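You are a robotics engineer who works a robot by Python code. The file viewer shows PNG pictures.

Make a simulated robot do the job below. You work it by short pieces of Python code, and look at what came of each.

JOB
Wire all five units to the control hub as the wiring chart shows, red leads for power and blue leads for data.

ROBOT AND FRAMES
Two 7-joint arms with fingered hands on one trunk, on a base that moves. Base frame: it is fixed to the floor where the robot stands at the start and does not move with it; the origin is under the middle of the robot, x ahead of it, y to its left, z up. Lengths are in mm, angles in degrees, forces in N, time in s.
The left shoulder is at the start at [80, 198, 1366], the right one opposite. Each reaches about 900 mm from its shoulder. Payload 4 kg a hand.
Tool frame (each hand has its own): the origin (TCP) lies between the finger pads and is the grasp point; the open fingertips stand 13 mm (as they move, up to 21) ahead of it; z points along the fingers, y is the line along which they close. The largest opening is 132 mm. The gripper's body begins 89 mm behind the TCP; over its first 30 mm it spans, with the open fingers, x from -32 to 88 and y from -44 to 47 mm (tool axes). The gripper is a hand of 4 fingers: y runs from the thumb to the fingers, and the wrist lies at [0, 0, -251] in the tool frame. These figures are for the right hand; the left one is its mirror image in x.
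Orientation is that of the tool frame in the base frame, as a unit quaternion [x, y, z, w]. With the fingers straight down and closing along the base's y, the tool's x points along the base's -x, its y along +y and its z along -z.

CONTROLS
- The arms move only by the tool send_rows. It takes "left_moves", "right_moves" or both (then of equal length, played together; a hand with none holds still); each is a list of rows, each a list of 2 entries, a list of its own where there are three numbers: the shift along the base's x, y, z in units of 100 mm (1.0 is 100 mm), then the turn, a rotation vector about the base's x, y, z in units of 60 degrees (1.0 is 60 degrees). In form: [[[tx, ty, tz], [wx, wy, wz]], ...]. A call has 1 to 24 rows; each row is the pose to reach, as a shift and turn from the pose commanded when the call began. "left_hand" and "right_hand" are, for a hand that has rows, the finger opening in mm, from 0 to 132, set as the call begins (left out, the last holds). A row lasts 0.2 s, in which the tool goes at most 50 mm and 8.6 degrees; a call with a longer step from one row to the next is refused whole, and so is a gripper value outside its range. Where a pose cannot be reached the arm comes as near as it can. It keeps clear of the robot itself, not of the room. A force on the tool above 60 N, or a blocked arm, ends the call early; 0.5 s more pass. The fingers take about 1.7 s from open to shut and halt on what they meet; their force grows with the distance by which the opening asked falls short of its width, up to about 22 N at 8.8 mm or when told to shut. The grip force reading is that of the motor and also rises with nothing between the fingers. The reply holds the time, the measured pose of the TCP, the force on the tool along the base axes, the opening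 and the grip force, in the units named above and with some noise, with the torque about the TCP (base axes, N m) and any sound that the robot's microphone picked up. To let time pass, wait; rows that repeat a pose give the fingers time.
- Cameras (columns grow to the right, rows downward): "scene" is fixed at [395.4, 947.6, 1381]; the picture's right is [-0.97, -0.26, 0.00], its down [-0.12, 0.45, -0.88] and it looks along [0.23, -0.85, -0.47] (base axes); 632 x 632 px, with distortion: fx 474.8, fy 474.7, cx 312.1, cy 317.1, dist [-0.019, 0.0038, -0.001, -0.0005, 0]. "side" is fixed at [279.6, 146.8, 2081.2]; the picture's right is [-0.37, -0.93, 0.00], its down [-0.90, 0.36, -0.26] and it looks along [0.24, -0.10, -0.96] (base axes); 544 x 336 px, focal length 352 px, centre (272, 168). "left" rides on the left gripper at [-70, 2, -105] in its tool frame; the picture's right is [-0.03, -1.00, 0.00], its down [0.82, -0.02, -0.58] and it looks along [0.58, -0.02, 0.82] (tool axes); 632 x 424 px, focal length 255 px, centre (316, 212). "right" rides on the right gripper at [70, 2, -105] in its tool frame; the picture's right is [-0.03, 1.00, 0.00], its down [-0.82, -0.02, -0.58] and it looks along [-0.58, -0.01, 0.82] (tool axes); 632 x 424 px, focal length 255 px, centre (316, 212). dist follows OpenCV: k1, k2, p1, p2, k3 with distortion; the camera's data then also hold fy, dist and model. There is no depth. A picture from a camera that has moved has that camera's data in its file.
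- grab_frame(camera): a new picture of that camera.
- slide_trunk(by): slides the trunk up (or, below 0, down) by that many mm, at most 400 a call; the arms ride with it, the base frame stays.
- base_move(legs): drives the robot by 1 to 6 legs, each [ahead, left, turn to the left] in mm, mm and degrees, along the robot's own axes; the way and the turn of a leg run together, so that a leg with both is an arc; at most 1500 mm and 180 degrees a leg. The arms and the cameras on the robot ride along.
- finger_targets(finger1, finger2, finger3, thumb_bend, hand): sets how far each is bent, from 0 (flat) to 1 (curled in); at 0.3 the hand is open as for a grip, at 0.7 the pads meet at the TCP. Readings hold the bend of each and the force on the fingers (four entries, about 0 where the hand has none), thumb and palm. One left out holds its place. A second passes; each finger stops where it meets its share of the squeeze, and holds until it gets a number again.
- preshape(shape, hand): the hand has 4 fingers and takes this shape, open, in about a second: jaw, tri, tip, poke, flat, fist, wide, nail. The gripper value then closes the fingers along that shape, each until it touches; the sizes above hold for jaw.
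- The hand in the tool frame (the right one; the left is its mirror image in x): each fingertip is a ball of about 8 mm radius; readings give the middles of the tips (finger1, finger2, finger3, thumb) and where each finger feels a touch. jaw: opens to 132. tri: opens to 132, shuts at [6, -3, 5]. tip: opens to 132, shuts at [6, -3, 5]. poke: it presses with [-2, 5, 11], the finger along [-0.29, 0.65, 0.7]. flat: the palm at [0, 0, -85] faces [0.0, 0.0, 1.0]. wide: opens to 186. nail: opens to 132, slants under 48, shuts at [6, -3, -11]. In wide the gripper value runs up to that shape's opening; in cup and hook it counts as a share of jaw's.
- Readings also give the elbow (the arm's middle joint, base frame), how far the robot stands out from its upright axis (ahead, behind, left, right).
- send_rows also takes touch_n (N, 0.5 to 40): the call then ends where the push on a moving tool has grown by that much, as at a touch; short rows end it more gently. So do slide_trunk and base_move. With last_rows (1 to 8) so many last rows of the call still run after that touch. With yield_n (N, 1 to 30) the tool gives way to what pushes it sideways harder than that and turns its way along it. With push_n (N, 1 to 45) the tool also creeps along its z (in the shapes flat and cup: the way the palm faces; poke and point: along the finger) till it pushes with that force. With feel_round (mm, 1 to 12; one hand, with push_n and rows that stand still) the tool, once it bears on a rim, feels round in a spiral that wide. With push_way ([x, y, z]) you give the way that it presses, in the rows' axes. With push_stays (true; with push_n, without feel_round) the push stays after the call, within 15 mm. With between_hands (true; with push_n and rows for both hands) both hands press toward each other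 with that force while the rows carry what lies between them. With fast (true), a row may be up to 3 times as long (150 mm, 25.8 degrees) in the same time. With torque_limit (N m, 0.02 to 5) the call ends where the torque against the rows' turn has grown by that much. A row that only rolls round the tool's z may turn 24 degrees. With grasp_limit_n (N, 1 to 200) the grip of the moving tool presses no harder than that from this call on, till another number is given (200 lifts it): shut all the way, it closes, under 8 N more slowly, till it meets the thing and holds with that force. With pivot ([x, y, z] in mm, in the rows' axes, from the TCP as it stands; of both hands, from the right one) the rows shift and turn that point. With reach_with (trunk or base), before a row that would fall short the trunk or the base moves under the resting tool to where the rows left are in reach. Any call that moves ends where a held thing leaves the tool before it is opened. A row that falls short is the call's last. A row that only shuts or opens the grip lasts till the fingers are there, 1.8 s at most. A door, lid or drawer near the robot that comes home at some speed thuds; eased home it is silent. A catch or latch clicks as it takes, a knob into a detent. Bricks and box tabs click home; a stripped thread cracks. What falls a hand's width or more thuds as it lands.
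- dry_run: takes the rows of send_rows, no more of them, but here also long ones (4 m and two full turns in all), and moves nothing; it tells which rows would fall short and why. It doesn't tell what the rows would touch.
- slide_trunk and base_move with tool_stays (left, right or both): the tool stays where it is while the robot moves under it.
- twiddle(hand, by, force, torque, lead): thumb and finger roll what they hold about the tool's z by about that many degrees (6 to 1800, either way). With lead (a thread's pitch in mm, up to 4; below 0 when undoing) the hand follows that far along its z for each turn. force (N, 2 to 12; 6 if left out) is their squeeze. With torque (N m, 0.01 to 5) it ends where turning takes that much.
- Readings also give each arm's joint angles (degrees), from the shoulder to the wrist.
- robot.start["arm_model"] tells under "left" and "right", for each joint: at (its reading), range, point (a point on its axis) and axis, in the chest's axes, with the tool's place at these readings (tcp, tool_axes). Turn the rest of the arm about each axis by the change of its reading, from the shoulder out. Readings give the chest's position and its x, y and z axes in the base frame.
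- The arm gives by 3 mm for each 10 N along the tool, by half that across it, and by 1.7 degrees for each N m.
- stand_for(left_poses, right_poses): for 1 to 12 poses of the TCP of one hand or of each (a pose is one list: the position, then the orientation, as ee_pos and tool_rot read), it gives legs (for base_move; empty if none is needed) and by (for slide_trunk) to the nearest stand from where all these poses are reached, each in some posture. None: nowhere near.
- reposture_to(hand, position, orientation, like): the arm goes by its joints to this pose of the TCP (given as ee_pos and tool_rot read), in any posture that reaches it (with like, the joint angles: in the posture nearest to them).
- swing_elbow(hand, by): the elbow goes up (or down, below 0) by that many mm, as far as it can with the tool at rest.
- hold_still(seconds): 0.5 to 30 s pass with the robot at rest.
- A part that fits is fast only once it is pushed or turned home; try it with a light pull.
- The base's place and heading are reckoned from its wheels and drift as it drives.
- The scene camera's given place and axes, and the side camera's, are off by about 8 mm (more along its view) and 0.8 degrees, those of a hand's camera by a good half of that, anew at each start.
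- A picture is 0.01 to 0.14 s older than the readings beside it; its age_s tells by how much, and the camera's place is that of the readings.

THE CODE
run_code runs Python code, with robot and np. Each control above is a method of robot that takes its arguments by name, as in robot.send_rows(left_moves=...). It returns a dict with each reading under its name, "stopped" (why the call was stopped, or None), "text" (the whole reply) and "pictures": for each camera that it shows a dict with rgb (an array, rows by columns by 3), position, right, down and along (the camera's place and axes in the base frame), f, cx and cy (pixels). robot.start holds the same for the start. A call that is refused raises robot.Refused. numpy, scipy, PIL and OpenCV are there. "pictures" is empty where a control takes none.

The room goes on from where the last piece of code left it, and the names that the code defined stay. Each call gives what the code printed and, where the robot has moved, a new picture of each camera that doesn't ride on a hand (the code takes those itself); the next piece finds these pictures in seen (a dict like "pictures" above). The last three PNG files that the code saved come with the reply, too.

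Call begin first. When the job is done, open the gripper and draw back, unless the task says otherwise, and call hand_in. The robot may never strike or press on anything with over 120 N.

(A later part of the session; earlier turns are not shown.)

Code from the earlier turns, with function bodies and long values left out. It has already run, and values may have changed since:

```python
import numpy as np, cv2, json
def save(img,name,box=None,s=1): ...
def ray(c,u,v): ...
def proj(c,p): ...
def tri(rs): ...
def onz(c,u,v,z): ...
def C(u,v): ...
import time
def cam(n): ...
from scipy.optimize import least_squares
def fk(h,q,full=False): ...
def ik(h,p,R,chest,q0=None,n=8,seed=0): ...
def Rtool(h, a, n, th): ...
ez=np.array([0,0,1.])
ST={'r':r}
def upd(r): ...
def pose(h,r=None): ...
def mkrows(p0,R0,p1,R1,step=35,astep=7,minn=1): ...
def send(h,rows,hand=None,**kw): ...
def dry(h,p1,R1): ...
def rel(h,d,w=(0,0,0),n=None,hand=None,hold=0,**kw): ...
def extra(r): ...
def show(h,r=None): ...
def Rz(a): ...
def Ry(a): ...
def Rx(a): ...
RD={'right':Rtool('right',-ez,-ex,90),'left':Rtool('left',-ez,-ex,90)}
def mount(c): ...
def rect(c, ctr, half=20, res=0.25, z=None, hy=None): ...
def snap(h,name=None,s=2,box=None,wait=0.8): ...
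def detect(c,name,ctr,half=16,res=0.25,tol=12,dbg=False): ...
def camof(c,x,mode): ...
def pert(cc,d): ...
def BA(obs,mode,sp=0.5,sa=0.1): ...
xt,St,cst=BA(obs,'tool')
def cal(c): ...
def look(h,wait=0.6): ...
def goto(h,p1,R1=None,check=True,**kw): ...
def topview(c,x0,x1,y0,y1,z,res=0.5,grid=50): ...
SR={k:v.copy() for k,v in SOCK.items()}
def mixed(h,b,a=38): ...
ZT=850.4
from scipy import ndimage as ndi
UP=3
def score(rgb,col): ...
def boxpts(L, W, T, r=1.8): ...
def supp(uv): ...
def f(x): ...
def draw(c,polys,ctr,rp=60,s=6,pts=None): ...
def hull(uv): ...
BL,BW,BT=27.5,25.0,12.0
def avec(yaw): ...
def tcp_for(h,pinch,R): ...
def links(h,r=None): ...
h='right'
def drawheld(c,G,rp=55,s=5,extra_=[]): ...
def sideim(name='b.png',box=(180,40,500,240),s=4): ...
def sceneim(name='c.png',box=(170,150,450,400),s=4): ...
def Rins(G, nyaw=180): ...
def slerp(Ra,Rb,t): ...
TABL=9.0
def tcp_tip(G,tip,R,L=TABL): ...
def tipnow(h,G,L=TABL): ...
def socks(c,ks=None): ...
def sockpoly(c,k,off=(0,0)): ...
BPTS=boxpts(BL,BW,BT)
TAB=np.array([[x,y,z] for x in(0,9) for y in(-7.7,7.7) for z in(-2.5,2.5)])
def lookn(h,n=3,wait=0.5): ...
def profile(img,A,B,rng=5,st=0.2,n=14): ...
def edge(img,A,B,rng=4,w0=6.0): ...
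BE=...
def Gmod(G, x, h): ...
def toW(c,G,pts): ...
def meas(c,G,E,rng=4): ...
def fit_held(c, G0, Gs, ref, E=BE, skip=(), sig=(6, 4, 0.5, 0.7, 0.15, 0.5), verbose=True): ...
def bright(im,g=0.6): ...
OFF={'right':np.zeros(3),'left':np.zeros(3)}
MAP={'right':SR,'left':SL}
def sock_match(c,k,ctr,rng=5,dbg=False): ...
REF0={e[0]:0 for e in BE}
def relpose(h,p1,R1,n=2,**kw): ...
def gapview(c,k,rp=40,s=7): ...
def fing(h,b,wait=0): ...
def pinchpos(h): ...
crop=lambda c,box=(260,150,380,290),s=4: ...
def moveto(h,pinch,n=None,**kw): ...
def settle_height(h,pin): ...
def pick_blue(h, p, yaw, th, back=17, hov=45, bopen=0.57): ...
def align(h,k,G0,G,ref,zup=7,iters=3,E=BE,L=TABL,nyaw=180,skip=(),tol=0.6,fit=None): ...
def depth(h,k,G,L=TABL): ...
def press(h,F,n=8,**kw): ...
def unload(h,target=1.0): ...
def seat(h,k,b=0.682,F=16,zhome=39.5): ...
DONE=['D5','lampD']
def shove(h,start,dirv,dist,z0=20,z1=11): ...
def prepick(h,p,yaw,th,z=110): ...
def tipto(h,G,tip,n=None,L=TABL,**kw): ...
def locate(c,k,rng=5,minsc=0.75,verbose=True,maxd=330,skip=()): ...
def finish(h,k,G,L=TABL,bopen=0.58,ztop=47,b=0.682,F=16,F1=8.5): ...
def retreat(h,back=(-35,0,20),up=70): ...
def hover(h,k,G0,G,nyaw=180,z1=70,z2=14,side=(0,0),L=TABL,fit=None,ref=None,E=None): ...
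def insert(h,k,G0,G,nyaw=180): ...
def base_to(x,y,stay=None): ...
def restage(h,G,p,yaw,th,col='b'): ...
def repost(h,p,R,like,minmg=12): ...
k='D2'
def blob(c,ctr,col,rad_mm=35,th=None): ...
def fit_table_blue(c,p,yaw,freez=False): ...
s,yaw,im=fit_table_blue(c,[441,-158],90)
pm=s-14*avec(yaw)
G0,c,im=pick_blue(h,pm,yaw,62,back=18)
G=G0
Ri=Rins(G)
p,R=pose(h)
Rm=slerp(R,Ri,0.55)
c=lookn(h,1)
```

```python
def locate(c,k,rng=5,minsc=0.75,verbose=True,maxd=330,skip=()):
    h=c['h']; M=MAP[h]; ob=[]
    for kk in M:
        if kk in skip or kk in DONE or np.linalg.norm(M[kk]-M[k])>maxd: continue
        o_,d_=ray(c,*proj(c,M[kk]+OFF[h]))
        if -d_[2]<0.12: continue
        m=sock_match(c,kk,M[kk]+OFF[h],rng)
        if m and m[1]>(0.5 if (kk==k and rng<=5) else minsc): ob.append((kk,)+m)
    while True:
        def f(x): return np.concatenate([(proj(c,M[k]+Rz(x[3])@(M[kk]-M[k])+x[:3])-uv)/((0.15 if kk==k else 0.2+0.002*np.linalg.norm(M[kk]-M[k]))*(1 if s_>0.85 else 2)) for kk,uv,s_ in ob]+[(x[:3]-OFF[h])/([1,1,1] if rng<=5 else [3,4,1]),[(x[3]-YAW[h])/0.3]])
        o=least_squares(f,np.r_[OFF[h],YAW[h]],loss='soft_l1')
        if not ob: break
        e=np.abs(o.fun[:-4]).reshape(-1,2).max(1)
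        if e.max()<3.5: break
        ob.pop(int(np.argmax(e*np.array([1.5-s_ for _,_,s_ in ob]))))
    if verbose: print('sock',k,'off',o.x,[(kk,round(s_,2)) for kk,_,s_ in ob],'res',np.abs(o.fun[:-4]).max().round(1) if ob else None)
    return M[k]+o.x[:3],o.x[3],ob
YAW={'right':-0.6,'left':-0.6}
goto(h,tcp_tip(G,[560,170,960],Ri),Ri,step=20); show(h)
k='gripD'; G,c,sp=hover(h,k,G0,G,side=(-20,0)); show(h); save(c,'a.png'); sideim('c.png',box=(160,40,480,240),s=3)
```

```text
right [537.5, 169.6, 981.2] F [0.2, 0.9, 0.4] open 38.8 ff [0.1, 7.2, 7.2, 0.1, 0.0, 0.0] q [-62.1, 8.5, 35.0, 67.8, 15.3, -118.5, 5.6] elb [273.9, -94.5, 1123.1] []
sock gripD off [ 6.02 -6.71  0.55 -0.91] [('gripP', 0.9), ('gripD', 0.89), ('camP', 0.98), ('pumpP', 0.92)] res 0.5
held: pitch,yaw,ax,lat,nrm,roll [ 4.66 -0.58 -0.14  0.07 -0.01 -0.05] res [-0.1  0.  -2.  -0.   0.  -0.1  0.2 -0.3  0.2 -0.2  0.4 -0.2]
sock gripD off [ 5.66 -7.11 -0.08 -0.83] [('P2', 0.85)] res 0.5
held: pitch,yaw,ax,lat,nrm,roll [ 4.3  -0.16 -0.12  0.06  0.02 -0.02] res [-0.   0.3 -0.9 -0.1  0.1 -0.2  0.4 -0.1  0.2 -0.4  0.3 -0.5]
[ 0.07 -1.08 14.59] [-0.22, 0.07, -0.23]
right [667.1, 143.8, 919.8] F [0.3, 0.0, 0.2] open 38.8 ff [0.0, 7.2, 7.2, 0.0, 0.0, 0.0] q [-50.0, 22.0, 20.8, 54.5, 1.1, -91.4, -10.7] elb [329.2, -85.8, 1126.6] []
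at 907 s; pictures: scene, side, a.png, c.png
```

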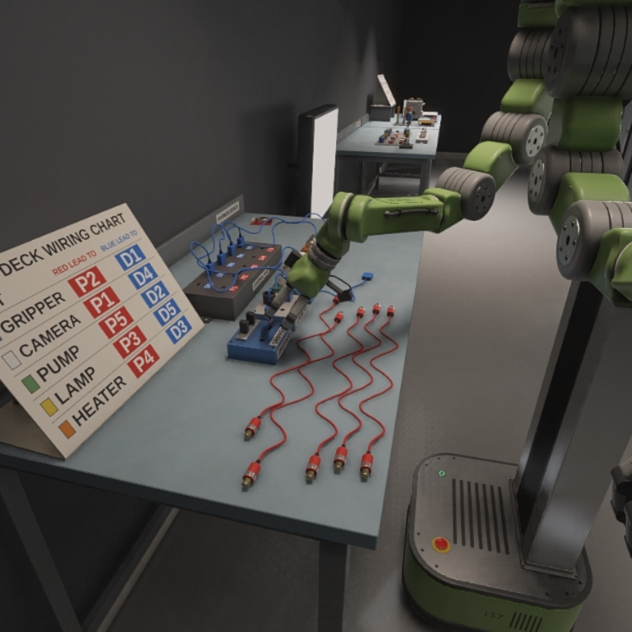

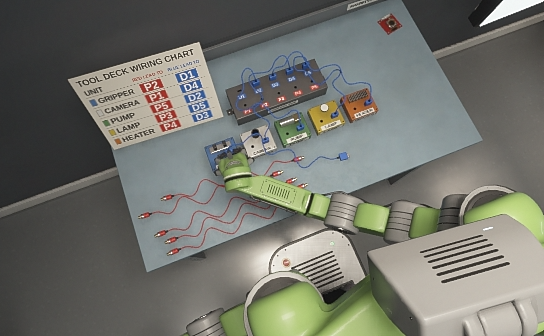

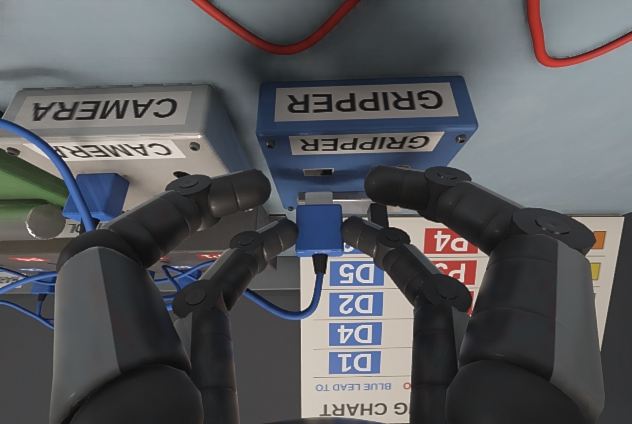

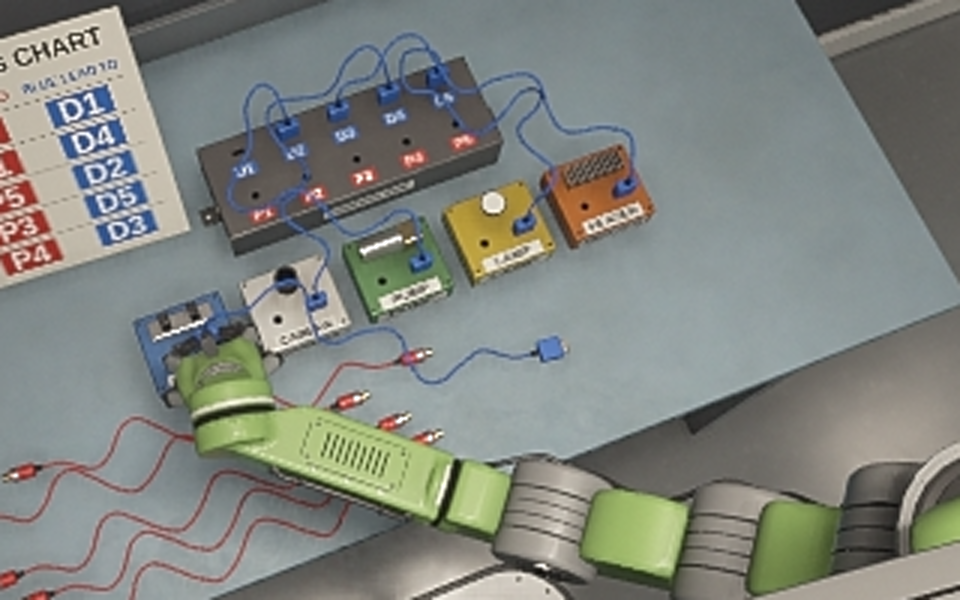

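```python
LM={}
for n in ['grip','cam','pump','lamp','heat']:
    m=(SR[n+'P']+SR[n+'D'])/2
    for j,dy in enumerate((24,-24)): LM[n+'L%d'%j]=(m+[-25,dy,0],9,20,n+'P')
for i in range(1,6):
    LM['LP%d'%i]=(SR['P%d'%i]+[-24,0,0],12,19,'P%d'%i); LM['LD%d'%i]=(SR['D%d'%i]+[-24,0,0],12,19,'D%d'%i)
REFP={}; tiles=[]
for nm,(ctr,hx,hy,anch) in LM.items():
    cand=[]
    for c_ in cst:
        cs_=proj(c_,ctr+np.array([[a*hx,b*hy,0] for a in(-1,1) for b in(-1,1)]))
        if (ctr-c_['position'])@c_['along']<30 or cs_.min()<2 or cs_[:,0].max()>629 or cs_[:,1].max()>421: continue
        im=rect(c_,ctr,hx,0.25,hy=hy)[0]; res=min(np.linalg.norm(cs_[2]-cs_[0])/(2*hx),np.linalg.norm(cs_[1]-cs_[0])/(2*hy))
        g=im.mean(2); dark=(g<45).mean()
        if dark<0.04 and g.std()>15: cand.append((res,im))
    if cand: REFP[nm]=max(cand,key=lambda t:t[0])[1]; tiles.append(cv2.resize(REFP[nm],(160,90)))
    else: print('none',nm); tiles.append(np.zeros((90,160,3),np.uint8))
save(np.vstack([np.hstack(tiles[i:i+5]) for i in range(0,20,5)]),'a.png')
def lm_match(c,nm,ctr,rng=5):
    _,hx,hy,_=LM[nm]; uv=proj(c,ctr)
    if (ctr-c['position'])@c['along']<30: return None
    cs=proj(c,ctr+np.array([[a*hx,b*hy,0] for a in(-1,1) for b in(-1,1)]))
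    u0,v0=np.floor(cs.min(0)).astype(int); u1,v1=np.ceil(cs.max(0)).astype(int)+1
    if u0-rng<0 or v0-rng<0 or u1+rng>632 or v1+rng>424: return None
    s=3; U,Vv=np.meshgrid(u0+(np.arange((u1-u0)*s)+.5)/s-.5,v0+(np.arange((v1-v0)*s)+.5)/s-.5)
    D_=c['along']+((U-c['cx'])/c['f'])[...,None]*c['right']+((Vv-c['cy'])/c['f'])[...,None]*c['down']
    Pw=c['position']+D_*((ctr[2]-c['position'][2])/D_[...,2])[...,None]-ctr
    ref=REFP[nm].astype(np.float32)[...,1]
    T=cv2.remap(ref,((hy-Pw[...,1])/0.25-.5).astype(np.float32),((hx-Pw[...,0])/0.25-.5).astype(np.float32),cv2.INTER_LINEAR,borderMode=cv2.BORDER_REPLICATE)
    T=cv2.GaussianBlur(T,(0,0),s*(0.4 if c['h']=='right' else 0.8)); msk=((np.abs(Pw[...,0])<hx-.5)&(np.abs(Pw[...,1])<hy-.5)).astype(np.float32)
    if msk.sum()<s*s*80: return None
    img=c.get('rgbf',c['rgb']).astype(np.float32)[...,1]
    big=cv2.resize(img[v0-rng:v1+rng,u0-rng:u1+rng],None,fx=s,fy=s,interpolation=cv2.INTER_CUBIC); big-=big.mean()
    n=msk.sum(); T0=(T-(T*msk).sum()/n)*msk; cc=lambda a,b: cv2.matchTemplate(a,b.astype(np.float32),cv2.TM_CCORR)
    sc=cc(big,T0)/np.sqrt(np.maximum(cc(big*big,msk)-cc(big,msk)**2/n,1e-3)*(T0**2).sum())
    j,i=np.unravel_index(np.argmax(sc),sc.shape)
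    if i in(0,sc.shape[1]-1) or j in(0,sc.shape[0]-1): return None
    def pk(a,b,c_): den=a-2*b+c_; return 0.5*(a-c_)/den if den<0 else 0
    return uv+np.array([i+pk(*sc[j,i-1:i+2]),j+pk(*sc[j-1:j+2,i])])/s-rng,float(sc[j,i])
def locate(c,k,rng=5,minsc=0.78,verbose=True,maxd=300,skip=()):
    h=c['h']; M=MAP[h]; ob=[]; Ry_=Rz(YAW[h]); at=lambda q: M[k]+OFF[h]+Ry_@(q-M[k])
    for kk in M:
        if kk in skip or kk in DONE or np.linalg.norm(M[kk]-M[k])>maxd: continue
        if -ray(c,*proj(c,at(M[kk])))[1][2]<0.12: continue
        m=sock_match(c,kk,at(M[kk]),rng)
        if m and m[1]>minsc: ob.append((kk,)+m+(M[kk],))
    for nm in REFP:
        q=LM[nm][0]-SR[LM[nm][3]]+M[LM[nm][3]]
        if np.linalg.norm(q-M[k])>maxd*0.7 or -ray(c,*proj(c,at(q)))[1][2]<0.15: continue
        m=lm_match(c,nm,at(q),rng)
        if m and m[1]>0.85: ob.append((nm,)+m+(q,))
    while True:
        def f(x): return np.concatenate([(proj(c,M[k]+Rz(x[3])@(q-M[k])+x[:3])-uv)/((0.15 if kk==k else 0.2+0.002*np.linalg.norm(q-M[k]))*(1 if s_>0.87 else 2)) for kk,uv,s_,q in ob]+[(x[:3]-OFF[h])/([1.2,1.2,1] if rng<=5 else [3,4,1]),[(x[3]-YAW[h])/0.3]])
        o=least_squares(f,np.r_[OFF[h],YAW[h]],loss='soft_l1')
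        if not ob: break
        e=np.abs(o.fun[:-4]).reshape(-1,2).max(1)
        if e.max()<3.5: break
        ob.pop(int(np.argmax(e*np.array([1.5-t[2] for t in ob]))))
    if verbose: print('sock',k,'off',o.x,' '.join('%s:%.2f'%(t[0],t[2]) for t in ob),'res',np.abs(o.fun[:-4]).max().round(1) if ob else None)
    return M[k]+o.x[:3],o.x[3],ob
YAW[h]=-0.85; t0=time.time(); sp,sy,ob=locate(c,k); print(time.time()-t0,tipnow(h,G)-sp)
```

```text
sock gripD off [ 5.92 -7.97 -0.3  -0.82] P2:0.85 gripL0:0.86 camL0:0.90 res 0.3
0.2433183193206787 [-0.2  -0.22 14.81]
at 907 s; pictures: a.png
```

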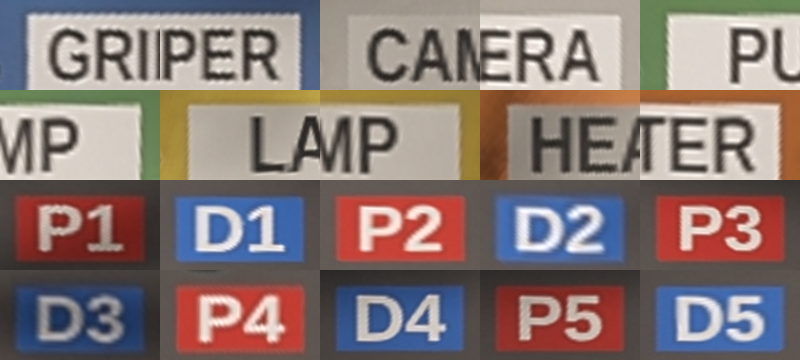

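```python
G,ok=insert(h,k,G0,G)
if ok:
    retreat(h,(-40,5,15),70)
    goto(h,[570,-170,1030],Ry(-5)@RD[h]); c=look(h); save(topview(c,440,720,-320,40,858,0.55),'c.png'); show(h)
```

```text
held: pitch,yaw,ax,lat,nrm,roll [ 4.25 -0.15 -0.11  0.06  0.02 -0.02] res [-0.   0.3 -0.9 -0.1  0.1 -0.2  0.4 -0.1  0.2 -0.5  0.3 -0.5]
  err [-0.28 -0.27 14.86] angle 0.64 n ['P2', 'gripL0', 'camL0']
held: pitch,yaw,ax,lat,nrm,roll [ 3.45  0.3   0.02  0.04  0.   -0.08] res [-0.   0.2 -1.   0.   2.  -0.2  0.4 -0.1  0.1 -0.6  0.3 -0. ]
  err [ 0.71 -0.41  6.15] angle 1.47 n ['P2', 'camL0']
held: pitch,yaw,ax,lat,nrm,roll [ 3.53 -0.74 -0.   -0.04  0.01 -0.11] res [-0.  -0.1 -0.1  0.   1.5 -0.2 -0.  -0.6  0.2 -0.2  0.5 -0.4]
  err [0.2  0.48 6.47] angle 0.91 n ['P2', 'camL0']
  press 5 None []
  tip-sock [ 0.85  1.62 -3.31] F [-0.73, -1.23, 4.69] ff [0.1, 7.6, 8.6, 0.1, 0.1, 0.0] n 0
  press 8.5 None []
  tip-sock [-1.07  0.22 -6.73] F [-1.48, -1.52, 6.87] ff [0.0, 8.1, 9.4, 0.1, 0.1, 0.0] n 0
  over top [ 0.3   0.56 48.19]
  tips [[-18.1, 10.5, 5.9], [-17.9, -11.6, 5.4]] [0.0, 0.1]
  press 5 None []
  press 16 None ['heard: snap']
  pinch-sock [ 0.8   0.1  37.51] F [-0.04, -5.34, 17.89] [0.0, 5.5, 13.7, 0.0, 0.0, 0.0] ['heard: snap']
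STOPPED stopped in row 2 (right hand): the held thing left the tool; the commanded pose is now the measured one
STOPPED stopped in row 2 (right hand): the held thing left the tool; the commanded pose is now the measured one
seated True
right [570.6, -168.6, 1030.4] F [-0.1, 0.2, -0.5] open 38.8 ff [0.0, 0.0, 0.0, 0.1, 0.0, 0.0] q [-11.9, -25.8, 74.1, 72.4, 65.3, -155.4, -12.7] elb [273.3, -226.7, 1155.5] []
at 940 s; pictures: scene, side, b.png, a.png, c.png
```

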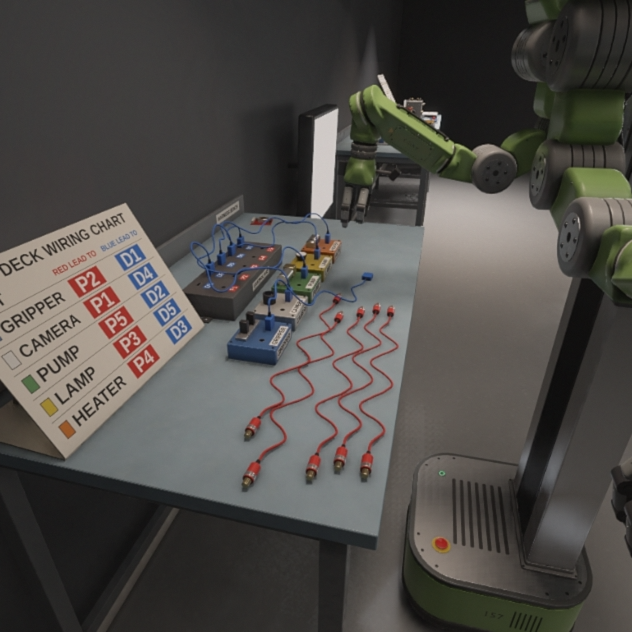

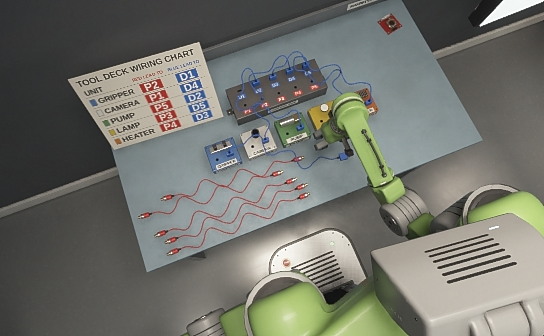

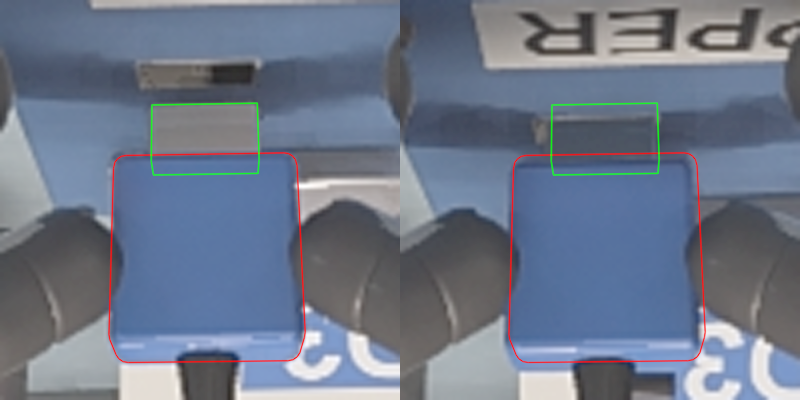

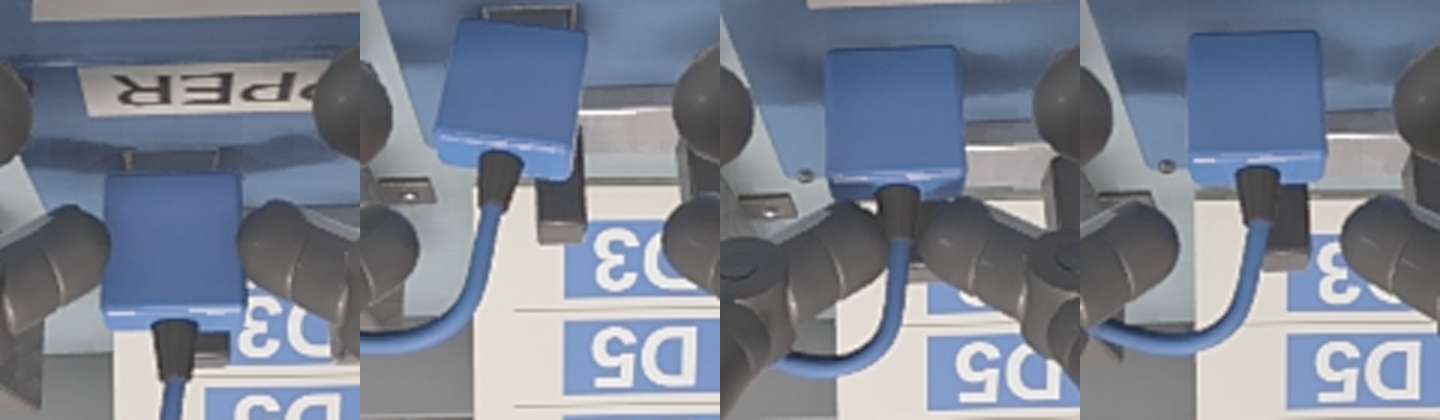

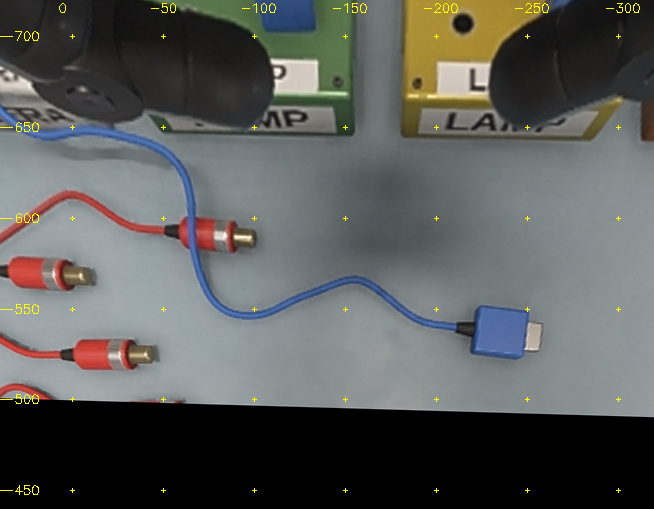

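```python
import inspect
names=['goto','rel','relpose','moveto','send','repost','prepick','fit_table_blue','pick_blue','settle_height','base_to','mixed','fing','hover','align','finish','insert','seat','press','unload','depth','retreat','locate','fit_held','meas','edge','Gmod','Rins','tipnow','tipto','tcp_for','tcp_tip','look','lookn','Rtool','restage','shove']
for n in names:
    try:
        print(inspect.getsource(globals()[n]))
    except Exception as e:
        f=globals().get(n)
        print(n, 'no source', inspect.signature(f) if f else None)
```

```text
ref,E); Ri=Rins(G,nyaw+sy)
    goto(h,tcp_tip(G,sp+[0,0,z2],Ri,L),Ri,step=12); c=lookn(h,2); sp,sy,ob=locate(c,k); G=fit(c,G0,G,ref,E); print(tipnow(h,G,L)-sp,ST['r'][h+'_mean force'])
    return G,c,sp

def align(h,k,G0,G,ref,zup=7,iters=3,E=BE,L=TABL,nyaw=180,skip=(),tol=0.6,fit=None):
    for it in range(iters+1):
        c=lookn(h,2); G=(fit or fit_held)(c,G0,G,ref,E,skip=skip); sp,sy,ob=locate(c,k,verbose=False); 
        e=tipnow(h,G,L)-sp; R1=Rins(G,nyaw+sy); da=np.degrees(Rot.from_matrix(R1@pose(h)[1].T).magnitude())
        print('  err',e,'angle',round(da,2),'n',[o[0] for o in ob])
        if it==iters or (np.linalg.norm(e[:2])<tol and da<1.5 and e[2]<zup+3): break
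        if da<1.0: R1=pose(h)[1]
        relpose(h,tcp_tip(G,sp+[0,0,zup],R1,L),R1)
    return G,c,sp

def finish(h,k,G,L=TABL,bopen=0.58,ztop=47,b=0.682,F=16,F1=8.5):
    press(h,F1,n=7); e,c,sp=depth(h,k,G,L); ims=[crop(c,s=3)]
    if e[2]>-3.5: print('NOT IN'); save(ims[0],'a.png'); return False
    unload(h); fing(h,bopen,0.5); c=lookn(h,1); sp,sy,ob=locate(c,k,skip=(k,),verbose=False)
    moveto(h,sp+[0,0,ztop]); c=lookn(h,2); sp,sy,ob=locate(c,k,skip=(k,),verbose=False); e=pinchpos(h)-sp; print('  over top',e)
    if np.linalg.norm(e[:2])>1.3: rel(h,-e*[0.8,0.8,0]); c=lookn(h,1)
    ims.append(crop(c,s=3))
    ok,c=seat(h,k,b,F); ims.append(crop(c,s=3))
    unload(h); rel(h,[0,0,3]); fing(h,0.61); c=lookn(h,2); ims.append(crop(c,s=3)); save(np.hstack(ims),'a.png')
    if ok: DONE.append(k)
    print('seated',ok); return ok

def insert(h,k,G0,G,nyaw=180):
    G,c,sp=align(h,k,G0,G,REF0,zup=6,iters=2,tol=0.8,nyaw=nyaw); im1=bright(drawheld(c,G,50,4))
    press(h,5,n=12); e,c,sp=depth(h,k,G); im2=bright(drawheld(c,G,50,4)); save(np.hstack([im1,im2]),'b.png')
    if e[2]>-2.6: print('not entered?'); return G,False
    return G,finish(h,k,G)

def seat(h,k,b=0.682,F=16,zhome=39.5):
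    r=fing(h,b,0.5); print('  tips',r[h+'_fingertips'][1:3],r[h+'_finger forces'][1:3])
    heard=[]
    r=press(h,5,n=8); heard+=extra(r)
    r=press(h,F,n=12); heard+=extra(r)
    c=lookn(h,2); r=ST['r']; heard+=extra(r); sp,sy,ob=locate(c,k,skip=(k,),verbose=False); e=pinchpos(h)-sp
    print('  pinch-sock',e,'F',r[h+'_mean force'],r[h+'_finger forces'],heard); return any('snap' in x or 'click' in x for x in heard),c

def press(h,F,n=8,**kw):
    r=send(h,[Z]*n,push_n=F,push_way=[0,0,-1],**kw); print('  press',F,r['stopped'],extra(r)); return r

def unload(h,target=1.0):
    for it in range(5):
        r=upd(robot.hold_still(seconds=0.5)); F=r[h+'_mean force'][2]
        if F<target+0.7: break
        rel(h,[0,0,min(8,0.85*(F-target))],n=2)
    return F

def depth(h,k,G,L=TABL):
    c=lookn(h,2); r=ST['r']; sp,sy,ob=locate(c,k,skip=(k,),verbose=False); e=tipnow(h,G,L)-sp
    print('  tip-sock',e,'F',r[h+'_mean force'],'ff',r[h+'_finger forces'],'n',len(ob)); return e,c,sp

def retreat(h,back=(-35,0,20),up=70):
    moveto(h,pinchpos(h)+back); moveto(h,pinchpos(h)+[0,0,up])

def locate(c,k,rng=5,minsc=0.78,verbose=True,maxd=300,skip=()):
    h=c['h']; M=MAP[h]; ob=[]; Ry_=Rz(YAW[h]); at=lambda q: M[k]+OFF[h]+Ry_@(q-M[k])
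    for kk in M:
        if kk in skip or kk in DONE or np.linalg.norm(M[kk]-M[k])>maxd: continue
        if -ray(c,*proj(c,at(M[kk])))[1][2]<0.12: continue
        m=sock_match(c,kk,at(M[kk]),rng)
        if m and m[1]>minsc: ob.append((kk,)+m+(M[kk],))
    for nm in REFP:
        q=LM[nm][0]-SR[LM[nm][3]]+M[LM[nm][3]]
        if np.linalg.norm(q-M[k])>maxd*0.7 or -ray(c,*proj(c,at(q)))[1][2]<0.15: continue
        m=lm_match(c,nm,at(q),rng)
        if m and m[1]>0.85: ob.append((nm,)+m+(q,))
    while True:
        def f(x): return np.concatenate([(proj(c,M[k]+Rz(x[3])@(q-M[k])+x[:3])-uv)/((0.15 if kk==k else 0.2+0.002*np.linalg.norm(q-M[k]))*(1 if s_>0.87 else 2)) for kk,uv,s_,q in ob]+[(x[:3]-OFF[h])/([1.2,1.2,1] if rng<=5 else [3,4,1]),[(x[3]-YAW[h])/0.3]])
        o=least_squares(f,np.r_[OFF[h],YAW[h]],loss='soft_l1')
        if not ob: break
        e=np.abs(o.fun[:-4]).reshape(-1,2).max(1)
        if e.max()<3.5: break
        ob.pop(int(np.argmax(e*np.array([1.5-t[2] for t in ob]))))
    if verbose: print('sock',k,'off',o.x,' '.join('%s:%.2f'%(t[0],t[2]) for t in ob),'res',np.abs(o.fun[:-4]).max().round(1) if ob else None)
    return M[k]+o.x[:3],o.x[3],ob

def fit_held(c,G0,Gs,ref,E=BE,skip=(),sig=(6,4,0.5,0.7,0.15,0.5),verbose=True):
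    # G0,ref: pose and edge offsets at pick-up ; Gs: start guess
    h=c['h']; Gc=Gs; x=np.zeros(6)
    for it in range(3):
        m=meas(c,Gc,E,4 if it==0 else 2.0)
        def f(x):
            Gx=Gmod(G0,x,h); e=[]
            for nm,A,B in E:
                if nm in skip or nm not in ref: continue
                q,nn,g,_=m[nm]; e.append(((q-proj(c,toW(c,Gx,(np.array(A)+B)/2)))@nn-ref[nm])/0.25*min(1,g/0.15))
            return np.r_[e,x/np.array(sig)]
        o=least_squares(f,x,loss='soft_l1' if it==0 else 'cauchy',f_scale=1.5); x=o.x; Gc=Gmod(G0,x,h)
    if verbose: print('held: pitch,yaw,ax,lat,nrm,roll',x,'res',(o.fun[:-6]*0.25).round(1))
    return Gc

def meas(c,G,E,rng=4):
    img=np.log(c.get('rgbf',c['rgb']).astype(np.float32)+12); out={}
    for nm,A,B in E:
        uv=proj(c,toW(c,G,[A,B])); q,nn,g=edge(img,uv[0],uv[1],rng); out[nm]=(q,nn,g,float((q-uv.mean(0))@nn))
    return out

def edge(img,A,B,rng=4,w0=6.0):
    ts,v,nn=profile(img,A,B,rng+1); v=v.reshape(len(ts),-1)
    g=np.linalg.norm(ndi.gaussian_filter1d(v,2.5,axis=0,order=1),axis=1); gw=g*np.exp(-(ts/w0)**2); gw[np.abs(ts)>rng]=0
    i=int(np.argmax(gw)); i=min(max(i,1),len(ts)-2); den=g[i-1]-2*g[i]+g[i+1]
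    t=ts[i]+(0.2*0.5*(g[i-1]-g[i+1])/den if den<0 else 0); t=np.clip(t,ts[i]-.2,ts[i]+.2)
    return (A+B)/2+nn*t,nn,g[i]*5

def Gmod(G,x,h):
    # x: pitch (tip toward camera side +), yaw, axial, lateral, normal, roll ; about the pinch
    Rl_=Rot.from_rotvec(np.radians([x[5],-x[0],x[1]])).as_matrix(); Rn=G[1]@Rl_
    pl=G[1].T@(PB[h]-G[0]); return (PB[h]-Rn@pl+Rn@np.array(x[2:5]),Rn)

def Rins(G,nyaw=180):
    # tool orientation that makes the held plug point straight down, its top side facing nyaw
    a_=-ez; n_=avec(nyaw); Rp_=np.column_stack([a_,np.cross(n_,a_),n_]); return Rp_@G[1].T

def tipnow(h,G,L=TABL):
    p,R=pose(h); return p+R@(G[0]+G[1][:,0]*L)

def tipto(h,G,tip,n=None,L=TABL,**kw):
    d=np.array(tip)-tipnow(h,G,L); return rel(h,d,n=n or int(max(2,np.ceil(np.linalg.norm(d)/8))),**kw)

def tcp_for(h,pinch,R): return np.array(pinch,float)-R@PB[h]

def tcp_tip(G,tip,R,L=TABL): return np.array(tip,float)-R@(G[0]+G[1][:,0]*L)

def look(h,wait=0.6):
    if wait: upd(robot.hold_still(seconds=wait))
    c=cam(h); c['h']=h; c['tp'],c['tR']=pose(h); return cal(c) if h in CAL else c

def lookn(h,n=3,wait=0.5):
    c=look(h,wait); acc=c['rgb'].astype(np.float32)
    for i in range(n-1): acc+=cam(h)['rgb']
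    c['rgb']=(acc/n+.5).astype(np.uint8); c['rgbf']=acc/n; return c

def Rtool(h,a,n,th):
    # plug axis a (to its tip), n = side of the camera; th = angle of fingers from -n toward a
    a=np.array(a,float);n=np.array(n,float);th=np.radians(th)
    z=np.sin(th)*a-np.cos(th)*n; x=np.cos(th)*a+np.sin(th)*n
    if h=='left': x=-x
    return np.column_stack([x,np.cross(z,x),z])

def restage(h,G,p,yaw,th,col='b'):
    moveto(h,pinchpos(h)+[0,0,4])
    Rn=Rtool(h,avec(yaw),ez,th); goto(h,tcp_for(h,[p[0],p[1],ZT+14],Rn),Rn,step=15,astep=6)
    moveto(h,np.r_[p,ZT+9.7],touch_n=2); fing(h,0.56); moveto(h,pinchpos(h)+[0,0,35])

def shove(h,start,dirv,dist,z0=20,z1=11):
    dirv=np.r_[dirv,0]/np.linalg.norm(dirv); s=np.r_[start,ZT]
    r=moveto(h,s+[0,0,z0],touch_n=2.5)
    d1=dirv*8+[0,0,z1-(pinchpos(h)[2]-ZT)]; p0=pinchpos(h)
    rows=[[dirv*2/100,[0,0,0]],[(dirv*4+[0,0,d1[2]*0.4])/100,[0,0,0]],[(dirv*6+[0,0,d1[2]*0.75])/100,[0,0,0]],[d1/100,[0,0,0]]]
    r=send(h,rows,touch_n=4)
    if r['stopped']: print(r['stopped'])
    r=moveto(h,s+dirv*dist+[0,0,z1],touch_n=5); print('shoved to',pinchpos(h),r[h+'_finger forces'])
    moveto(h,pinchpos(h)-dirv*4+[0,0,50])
at 940 s; pictures: none, as the robot has not moved
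```

```python
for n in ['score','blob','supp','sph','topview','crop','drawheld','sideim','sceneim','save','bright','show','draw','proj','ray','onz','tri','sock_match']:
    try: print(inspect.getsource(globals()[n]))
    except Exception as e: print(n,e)
print(BE,REF0,TABL)
save(sideim(),'s.png'); save(sceneim(),'t.png')
```

```text
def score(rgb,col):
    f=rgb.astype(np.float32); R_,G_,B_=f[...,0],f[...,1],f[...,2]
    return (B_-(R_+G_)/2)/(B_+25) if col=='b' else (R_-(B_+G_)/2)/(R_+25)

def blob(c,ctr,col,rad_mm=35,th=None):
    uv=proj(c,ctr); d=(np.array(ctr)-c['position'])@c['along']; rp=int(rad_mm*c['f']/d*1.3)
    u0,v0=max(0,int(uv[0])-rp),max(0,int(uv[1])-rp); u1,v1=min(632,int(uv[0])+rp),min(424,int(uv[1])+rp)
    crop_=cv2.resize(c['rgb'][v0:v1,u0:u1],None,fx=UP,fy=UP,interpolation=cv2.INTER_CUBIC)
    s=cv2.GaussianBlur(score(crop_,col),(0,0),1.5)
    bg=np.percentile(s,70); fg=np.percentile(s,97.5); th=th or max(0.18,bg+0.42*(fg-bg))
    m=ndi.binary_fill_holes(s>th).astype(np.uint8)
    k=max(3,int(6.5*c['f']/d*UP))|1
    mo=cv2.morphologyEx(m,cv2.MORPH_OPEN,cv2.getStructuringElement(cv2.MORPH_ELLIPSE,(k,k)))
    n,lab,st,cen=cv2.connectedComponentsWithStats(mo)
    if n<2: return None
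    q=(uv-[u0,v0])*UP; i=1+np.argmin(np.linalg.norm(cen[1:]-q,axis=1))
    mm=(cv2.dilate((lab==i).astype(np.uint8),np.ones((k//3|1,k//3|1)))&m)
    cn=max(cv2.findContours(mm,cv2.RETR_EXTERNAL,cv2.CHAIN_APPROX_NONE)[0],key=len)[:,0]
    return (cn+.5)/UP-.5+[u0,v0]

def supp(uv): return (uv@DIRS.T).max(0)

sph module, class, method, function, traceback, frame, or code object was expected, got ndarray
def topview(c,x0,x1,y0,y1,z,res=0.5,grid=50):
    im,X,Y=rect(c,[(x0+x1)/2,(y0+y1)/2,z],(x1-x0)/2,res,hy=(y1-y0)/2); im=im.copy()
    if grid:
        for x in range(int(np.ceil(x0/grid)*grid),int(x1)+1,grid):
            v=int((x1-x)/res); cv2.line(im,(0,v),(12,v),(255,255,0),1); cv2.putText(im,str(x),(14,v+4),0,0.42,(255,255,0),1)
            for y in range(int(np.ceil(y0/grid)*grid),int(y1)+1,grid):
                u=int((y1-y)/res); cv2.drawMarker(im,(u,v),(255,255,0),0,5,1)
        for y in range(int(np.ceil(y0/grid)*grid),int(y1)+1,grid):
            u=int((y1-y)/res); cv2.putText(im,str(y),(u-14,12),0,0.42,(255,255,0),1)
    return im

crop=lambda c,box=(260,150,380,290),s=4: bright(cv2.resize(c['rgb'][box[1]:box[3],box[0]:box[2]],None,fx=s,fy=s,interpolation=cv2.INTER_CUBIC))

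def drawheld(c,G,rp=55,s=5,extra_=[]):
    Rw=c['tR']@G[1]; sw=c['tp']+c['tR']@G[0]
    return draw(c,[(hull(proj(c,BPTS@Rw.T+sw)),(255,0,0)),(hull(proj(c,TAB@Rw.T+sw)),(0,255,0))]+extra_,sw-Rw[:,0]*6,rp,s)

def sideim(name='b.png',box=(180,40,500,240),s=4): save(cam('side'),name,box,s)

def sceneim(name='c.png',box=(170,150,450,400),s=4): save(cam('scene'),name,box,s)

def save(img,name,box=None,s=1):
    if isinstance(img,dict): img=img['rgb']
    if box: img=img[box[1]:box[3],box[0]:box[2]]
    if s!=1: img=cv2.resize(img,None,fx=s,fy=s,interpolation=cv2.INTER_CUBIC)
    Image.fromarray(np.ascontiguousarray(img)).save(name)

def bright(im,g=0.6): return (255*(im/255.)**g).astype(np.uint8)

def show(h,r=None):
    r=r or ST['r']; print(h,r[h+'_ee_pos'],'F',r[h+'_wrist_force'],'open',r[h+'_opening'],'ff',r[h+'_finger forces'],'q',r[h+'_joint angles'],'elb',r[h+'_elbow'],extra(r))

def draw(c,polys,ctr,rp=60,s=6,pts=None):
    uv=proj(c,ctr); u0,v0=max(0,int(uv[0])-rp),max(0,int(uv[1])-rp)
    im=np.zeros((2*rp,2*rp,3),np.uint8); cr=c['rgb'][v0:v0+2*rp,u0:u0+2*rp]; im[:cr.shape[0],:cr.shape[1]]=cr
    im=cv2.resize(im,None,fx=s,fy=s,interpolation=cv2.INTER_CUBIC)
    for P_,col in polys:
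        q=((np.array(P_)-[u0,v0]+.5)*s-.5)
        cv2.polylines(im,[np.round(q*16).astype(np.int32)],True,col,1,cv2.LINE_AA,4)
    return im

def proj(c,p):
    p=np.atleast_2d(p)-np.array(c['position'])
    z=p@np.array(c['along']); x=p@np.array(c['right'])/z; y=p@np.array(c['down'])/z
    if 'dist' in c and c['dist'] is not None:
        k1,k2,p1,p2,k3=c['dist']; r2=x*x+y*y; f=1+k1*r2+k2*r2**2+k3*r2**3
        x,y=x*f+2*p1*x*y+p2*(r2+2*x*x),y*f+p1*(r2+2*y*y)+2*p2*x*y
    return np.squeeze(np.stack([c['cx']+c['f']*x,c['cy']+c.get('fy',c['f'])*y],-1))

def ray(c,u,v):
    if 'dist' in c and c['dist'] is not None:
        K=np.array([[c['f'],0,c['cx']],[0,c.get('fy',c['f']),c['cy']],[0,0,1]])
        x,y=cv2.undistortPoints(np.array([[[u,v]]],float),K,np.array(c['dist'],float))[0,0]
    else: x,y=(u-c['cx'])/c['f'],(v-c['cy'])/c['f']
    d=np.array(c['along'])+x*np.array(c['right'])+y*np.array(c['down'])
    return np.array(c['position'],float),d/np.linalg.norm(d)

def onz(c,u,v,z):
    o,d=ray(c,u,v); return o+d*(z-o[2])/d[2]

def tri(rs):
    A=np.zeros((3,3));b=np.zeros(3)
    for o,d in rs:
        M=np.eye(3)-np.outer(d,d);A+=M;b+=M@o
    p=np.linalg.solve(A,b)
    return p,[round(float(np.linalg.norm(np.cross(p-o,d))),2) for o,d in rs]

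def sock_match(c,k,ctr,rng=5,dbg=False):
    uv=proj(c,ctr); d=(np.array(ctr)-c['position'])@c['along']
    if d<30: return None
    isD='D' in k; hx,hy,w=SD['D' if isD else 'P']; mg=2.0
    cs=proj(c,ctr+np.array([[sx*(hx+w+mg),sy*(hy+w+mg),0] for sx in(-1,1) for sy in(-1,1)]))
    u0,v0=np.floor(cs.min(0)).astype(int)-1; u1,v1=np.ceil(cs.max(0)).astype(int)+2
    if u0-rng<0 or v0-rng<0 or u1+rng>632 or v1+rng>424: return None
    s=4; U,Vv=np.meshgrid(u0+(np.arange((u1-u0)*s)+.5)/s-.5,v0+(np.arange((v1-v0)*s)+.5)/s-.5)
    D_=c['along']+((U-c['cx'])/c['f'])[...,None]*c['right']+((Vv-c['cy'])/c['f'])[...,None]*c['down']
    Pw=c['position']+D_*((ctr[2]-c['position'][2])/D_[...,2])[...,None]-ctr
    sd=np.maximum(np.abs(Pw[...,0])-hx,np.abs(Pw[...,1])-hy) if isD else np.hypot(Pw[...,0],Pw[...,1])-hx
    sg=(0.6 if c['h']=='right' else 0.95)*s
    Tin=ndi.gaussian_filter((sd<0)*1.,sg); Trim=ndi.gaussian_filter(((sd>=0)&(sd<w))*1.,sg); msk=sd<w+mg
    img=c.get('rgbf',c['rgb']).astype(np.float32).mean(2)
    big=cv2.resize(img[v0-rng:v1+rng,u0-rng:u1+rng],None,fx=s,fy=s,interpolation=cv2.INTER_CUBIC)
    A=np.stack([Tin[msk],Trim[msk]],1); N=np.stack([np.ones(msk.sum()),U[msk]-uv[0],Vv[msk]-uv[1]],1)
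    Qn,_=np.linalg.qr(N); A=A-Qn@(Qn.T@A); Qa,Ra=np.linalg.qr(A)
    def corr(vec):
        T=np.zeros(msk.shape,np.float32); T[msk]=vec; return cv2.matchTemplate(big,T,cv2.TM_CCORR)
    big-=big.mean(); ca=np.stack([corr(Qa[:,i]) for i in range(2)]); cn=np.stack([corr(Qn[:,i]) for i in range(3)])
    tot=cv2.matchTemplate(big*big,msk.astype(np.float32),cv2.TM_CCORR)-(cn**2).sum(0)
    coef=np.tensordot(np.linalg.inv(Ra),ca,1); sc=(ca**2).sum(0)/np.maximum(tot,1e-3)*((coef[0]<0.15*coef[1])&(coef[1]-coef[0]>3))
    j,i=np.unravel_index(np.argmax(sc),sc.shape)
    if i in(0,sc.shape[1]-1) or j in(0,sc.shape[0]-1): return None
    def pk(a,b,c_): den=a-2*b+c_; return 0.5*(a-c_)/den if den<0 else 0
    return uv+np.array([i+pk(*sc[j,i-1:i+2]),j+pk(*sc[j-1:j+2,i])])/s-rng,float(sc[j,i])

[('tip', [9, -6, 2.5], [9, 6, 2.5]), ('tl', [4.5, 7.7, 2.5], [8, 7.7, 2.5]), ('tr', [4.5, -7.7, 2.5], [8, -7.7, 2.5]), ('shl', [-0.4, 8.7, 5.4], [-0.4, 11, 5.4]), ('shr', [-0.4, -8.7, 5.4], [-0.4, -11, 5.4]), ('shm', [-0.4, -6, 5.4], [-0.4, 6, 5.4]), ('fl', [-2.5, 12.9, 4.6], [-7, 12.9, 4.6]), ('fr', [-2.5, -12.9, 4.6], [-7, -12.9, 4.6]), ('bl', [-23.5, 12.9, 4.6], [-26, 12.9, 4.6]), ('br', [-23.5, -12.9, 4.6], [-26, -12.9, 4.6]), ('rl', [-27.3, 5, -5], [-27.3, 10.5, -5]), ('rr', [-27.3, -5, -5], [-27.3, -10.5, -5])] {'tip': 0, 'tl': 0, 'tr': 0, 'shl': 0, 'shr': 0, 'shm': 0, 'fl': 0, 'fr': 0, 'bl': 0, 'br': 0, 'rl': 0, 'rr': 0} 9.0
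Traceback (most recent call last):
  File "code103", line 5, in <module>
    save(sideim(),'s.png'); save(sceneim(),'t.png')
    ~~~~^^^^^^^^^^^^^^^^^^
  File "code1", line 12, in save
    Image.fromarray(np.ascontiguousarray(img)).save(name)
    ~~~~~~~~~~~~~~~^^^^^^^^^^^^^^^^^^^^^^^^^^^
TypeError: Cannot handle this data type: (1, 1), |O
at 940 s; pictures: b.png
```

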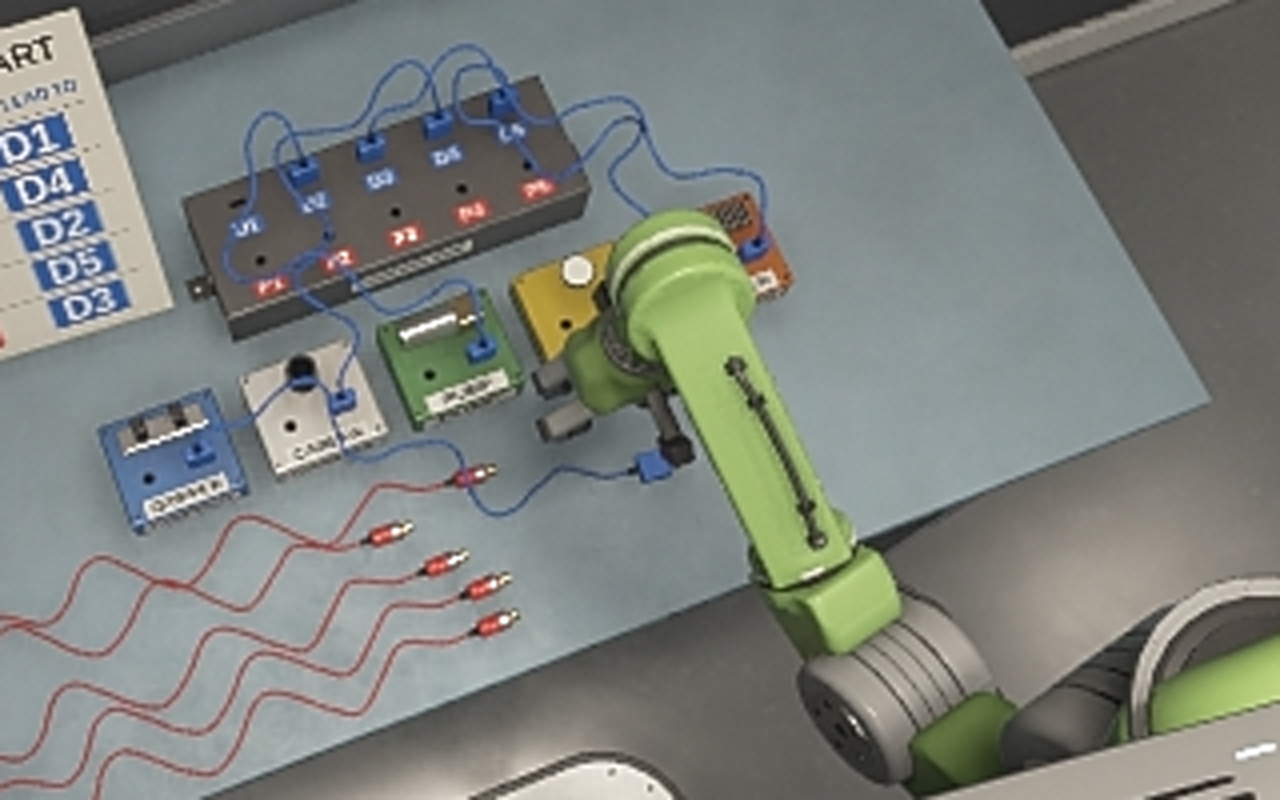

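```python
h='right'
goto(h,[590,-300,1085],Ry(-35)@RD[h]); show(h)
base_to(122,60)
show(h)
ch=np.array(ST['r']['chest position'])
Rr=Rtool(h,avec(-90),ez,50)
for y in (-150,-180,-210,-240):
    print(y,ik(h,np.array([560,y,1070.]),Rr,ch,q0=np.array([10,-20,60,70,90,110,-40.]),n=1)[0])
Rr=Rtool(h,avec(-93),ez,67)
print(ik(h,tcp_for(h,[537,-232,860],Rr),Rr,ch,q0=np.array([10,-20,60,70,90,110,-40.]),n=1)[0])
```

```text
right [590.8, -300.2, 1083.7] F [-0.4, 0.1, 0.2] open 38.8 ff [0.1, 0.0, 0.1, 0.0, 0.0, 0.0] q [13.2, -28.3, 48.9, 114.4, 52.0, -125.2, -55.8] elb [210.5, -242.7, 1099.6] []
base [121.4, 62.5, -0.7] None []
right [592.5, -194.5, 1083.6] F [0.0, 0.4, 0.2] open 38.8 ff [0.0, 0.1, 0.0, 0.0, 0.0, 0.0] q [13.4, -28.3, 48.9, 114.4, 52.1, -125.3, -55.9] elb [215.6, -140.2, 1099.2] []
-150 (np.float64(0.0), 0, array([-26., -26.,  90.,  39.,  54., 164., -67.]))
-180 (np.float64(0.0), 5, array([-22., -28.,  86.,  47.,  58., 159., -68.]))
-210 (np.float64(0.0), 11, array([-18., -29.,  83.,  54.,  62., 153., -67.]))
-240 (np.float64(0.0), 15, array([-13., -30.,  80.,  59.,  67., 147., -66.]))
(np.float64(0.0), 28, array([-20., -12.,  51.,  30.,  75., 127., -16.]))
at 944 s; pictures: scene, side
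```

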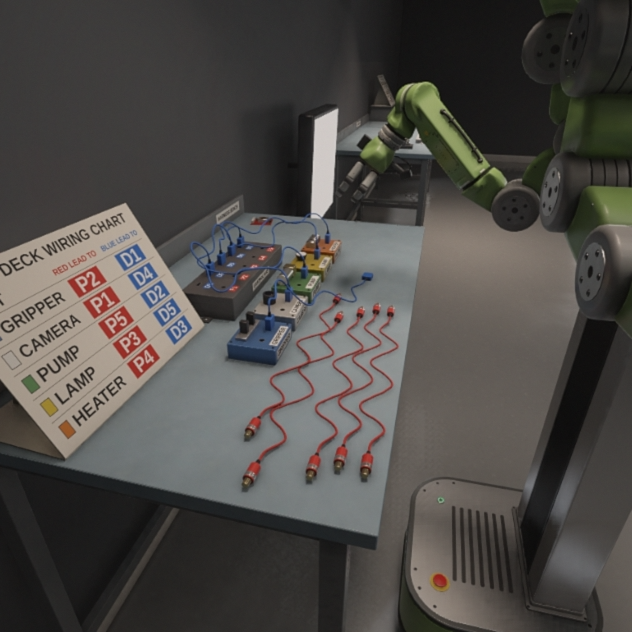

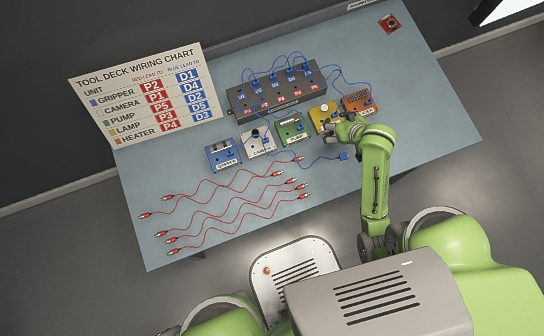

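```python
Rr=Rtool(h,avec(-90),ez,52)
repost(h,[555,-255,1075],Rr,[-13,-30,80,59,67,147,-66])
prepick(h,np.array([537,-236]),-93,67,z=80); show(h)
c=lookn(h,2); save(bright(c['rgb']),'a.png',s=2)
```

```text
ik (np.float64(0.0), 17, array([-12., -31.,  78.,  62.,  66., 145., -67.]))
right [555.5, -255.8, 1075.2] F [-1.2, -0.5, 0.0] open 38.8 ff [0.1, 0.1, 0.1, 0.1, 0.1, 0.0] q [-13.1, -21.7, 60.7, 77.2, 57.1, 153.8, -79.5] elb [268.8, -123.5, 1126.6] []
right [536.3, -238.3, 948.6] F [-0.6, -0.7, 0.2] open 38.8 ff [0.0, 0.0, 0.1, 0.0, 0.1, 0.0] q [-20.9, -11.3, 35.1, 64.8, 57.5, 144.6, -46.6] elb [262.8, -114.1, 1085.6] []
at 951 s; pictures: scene, side, a.png
```

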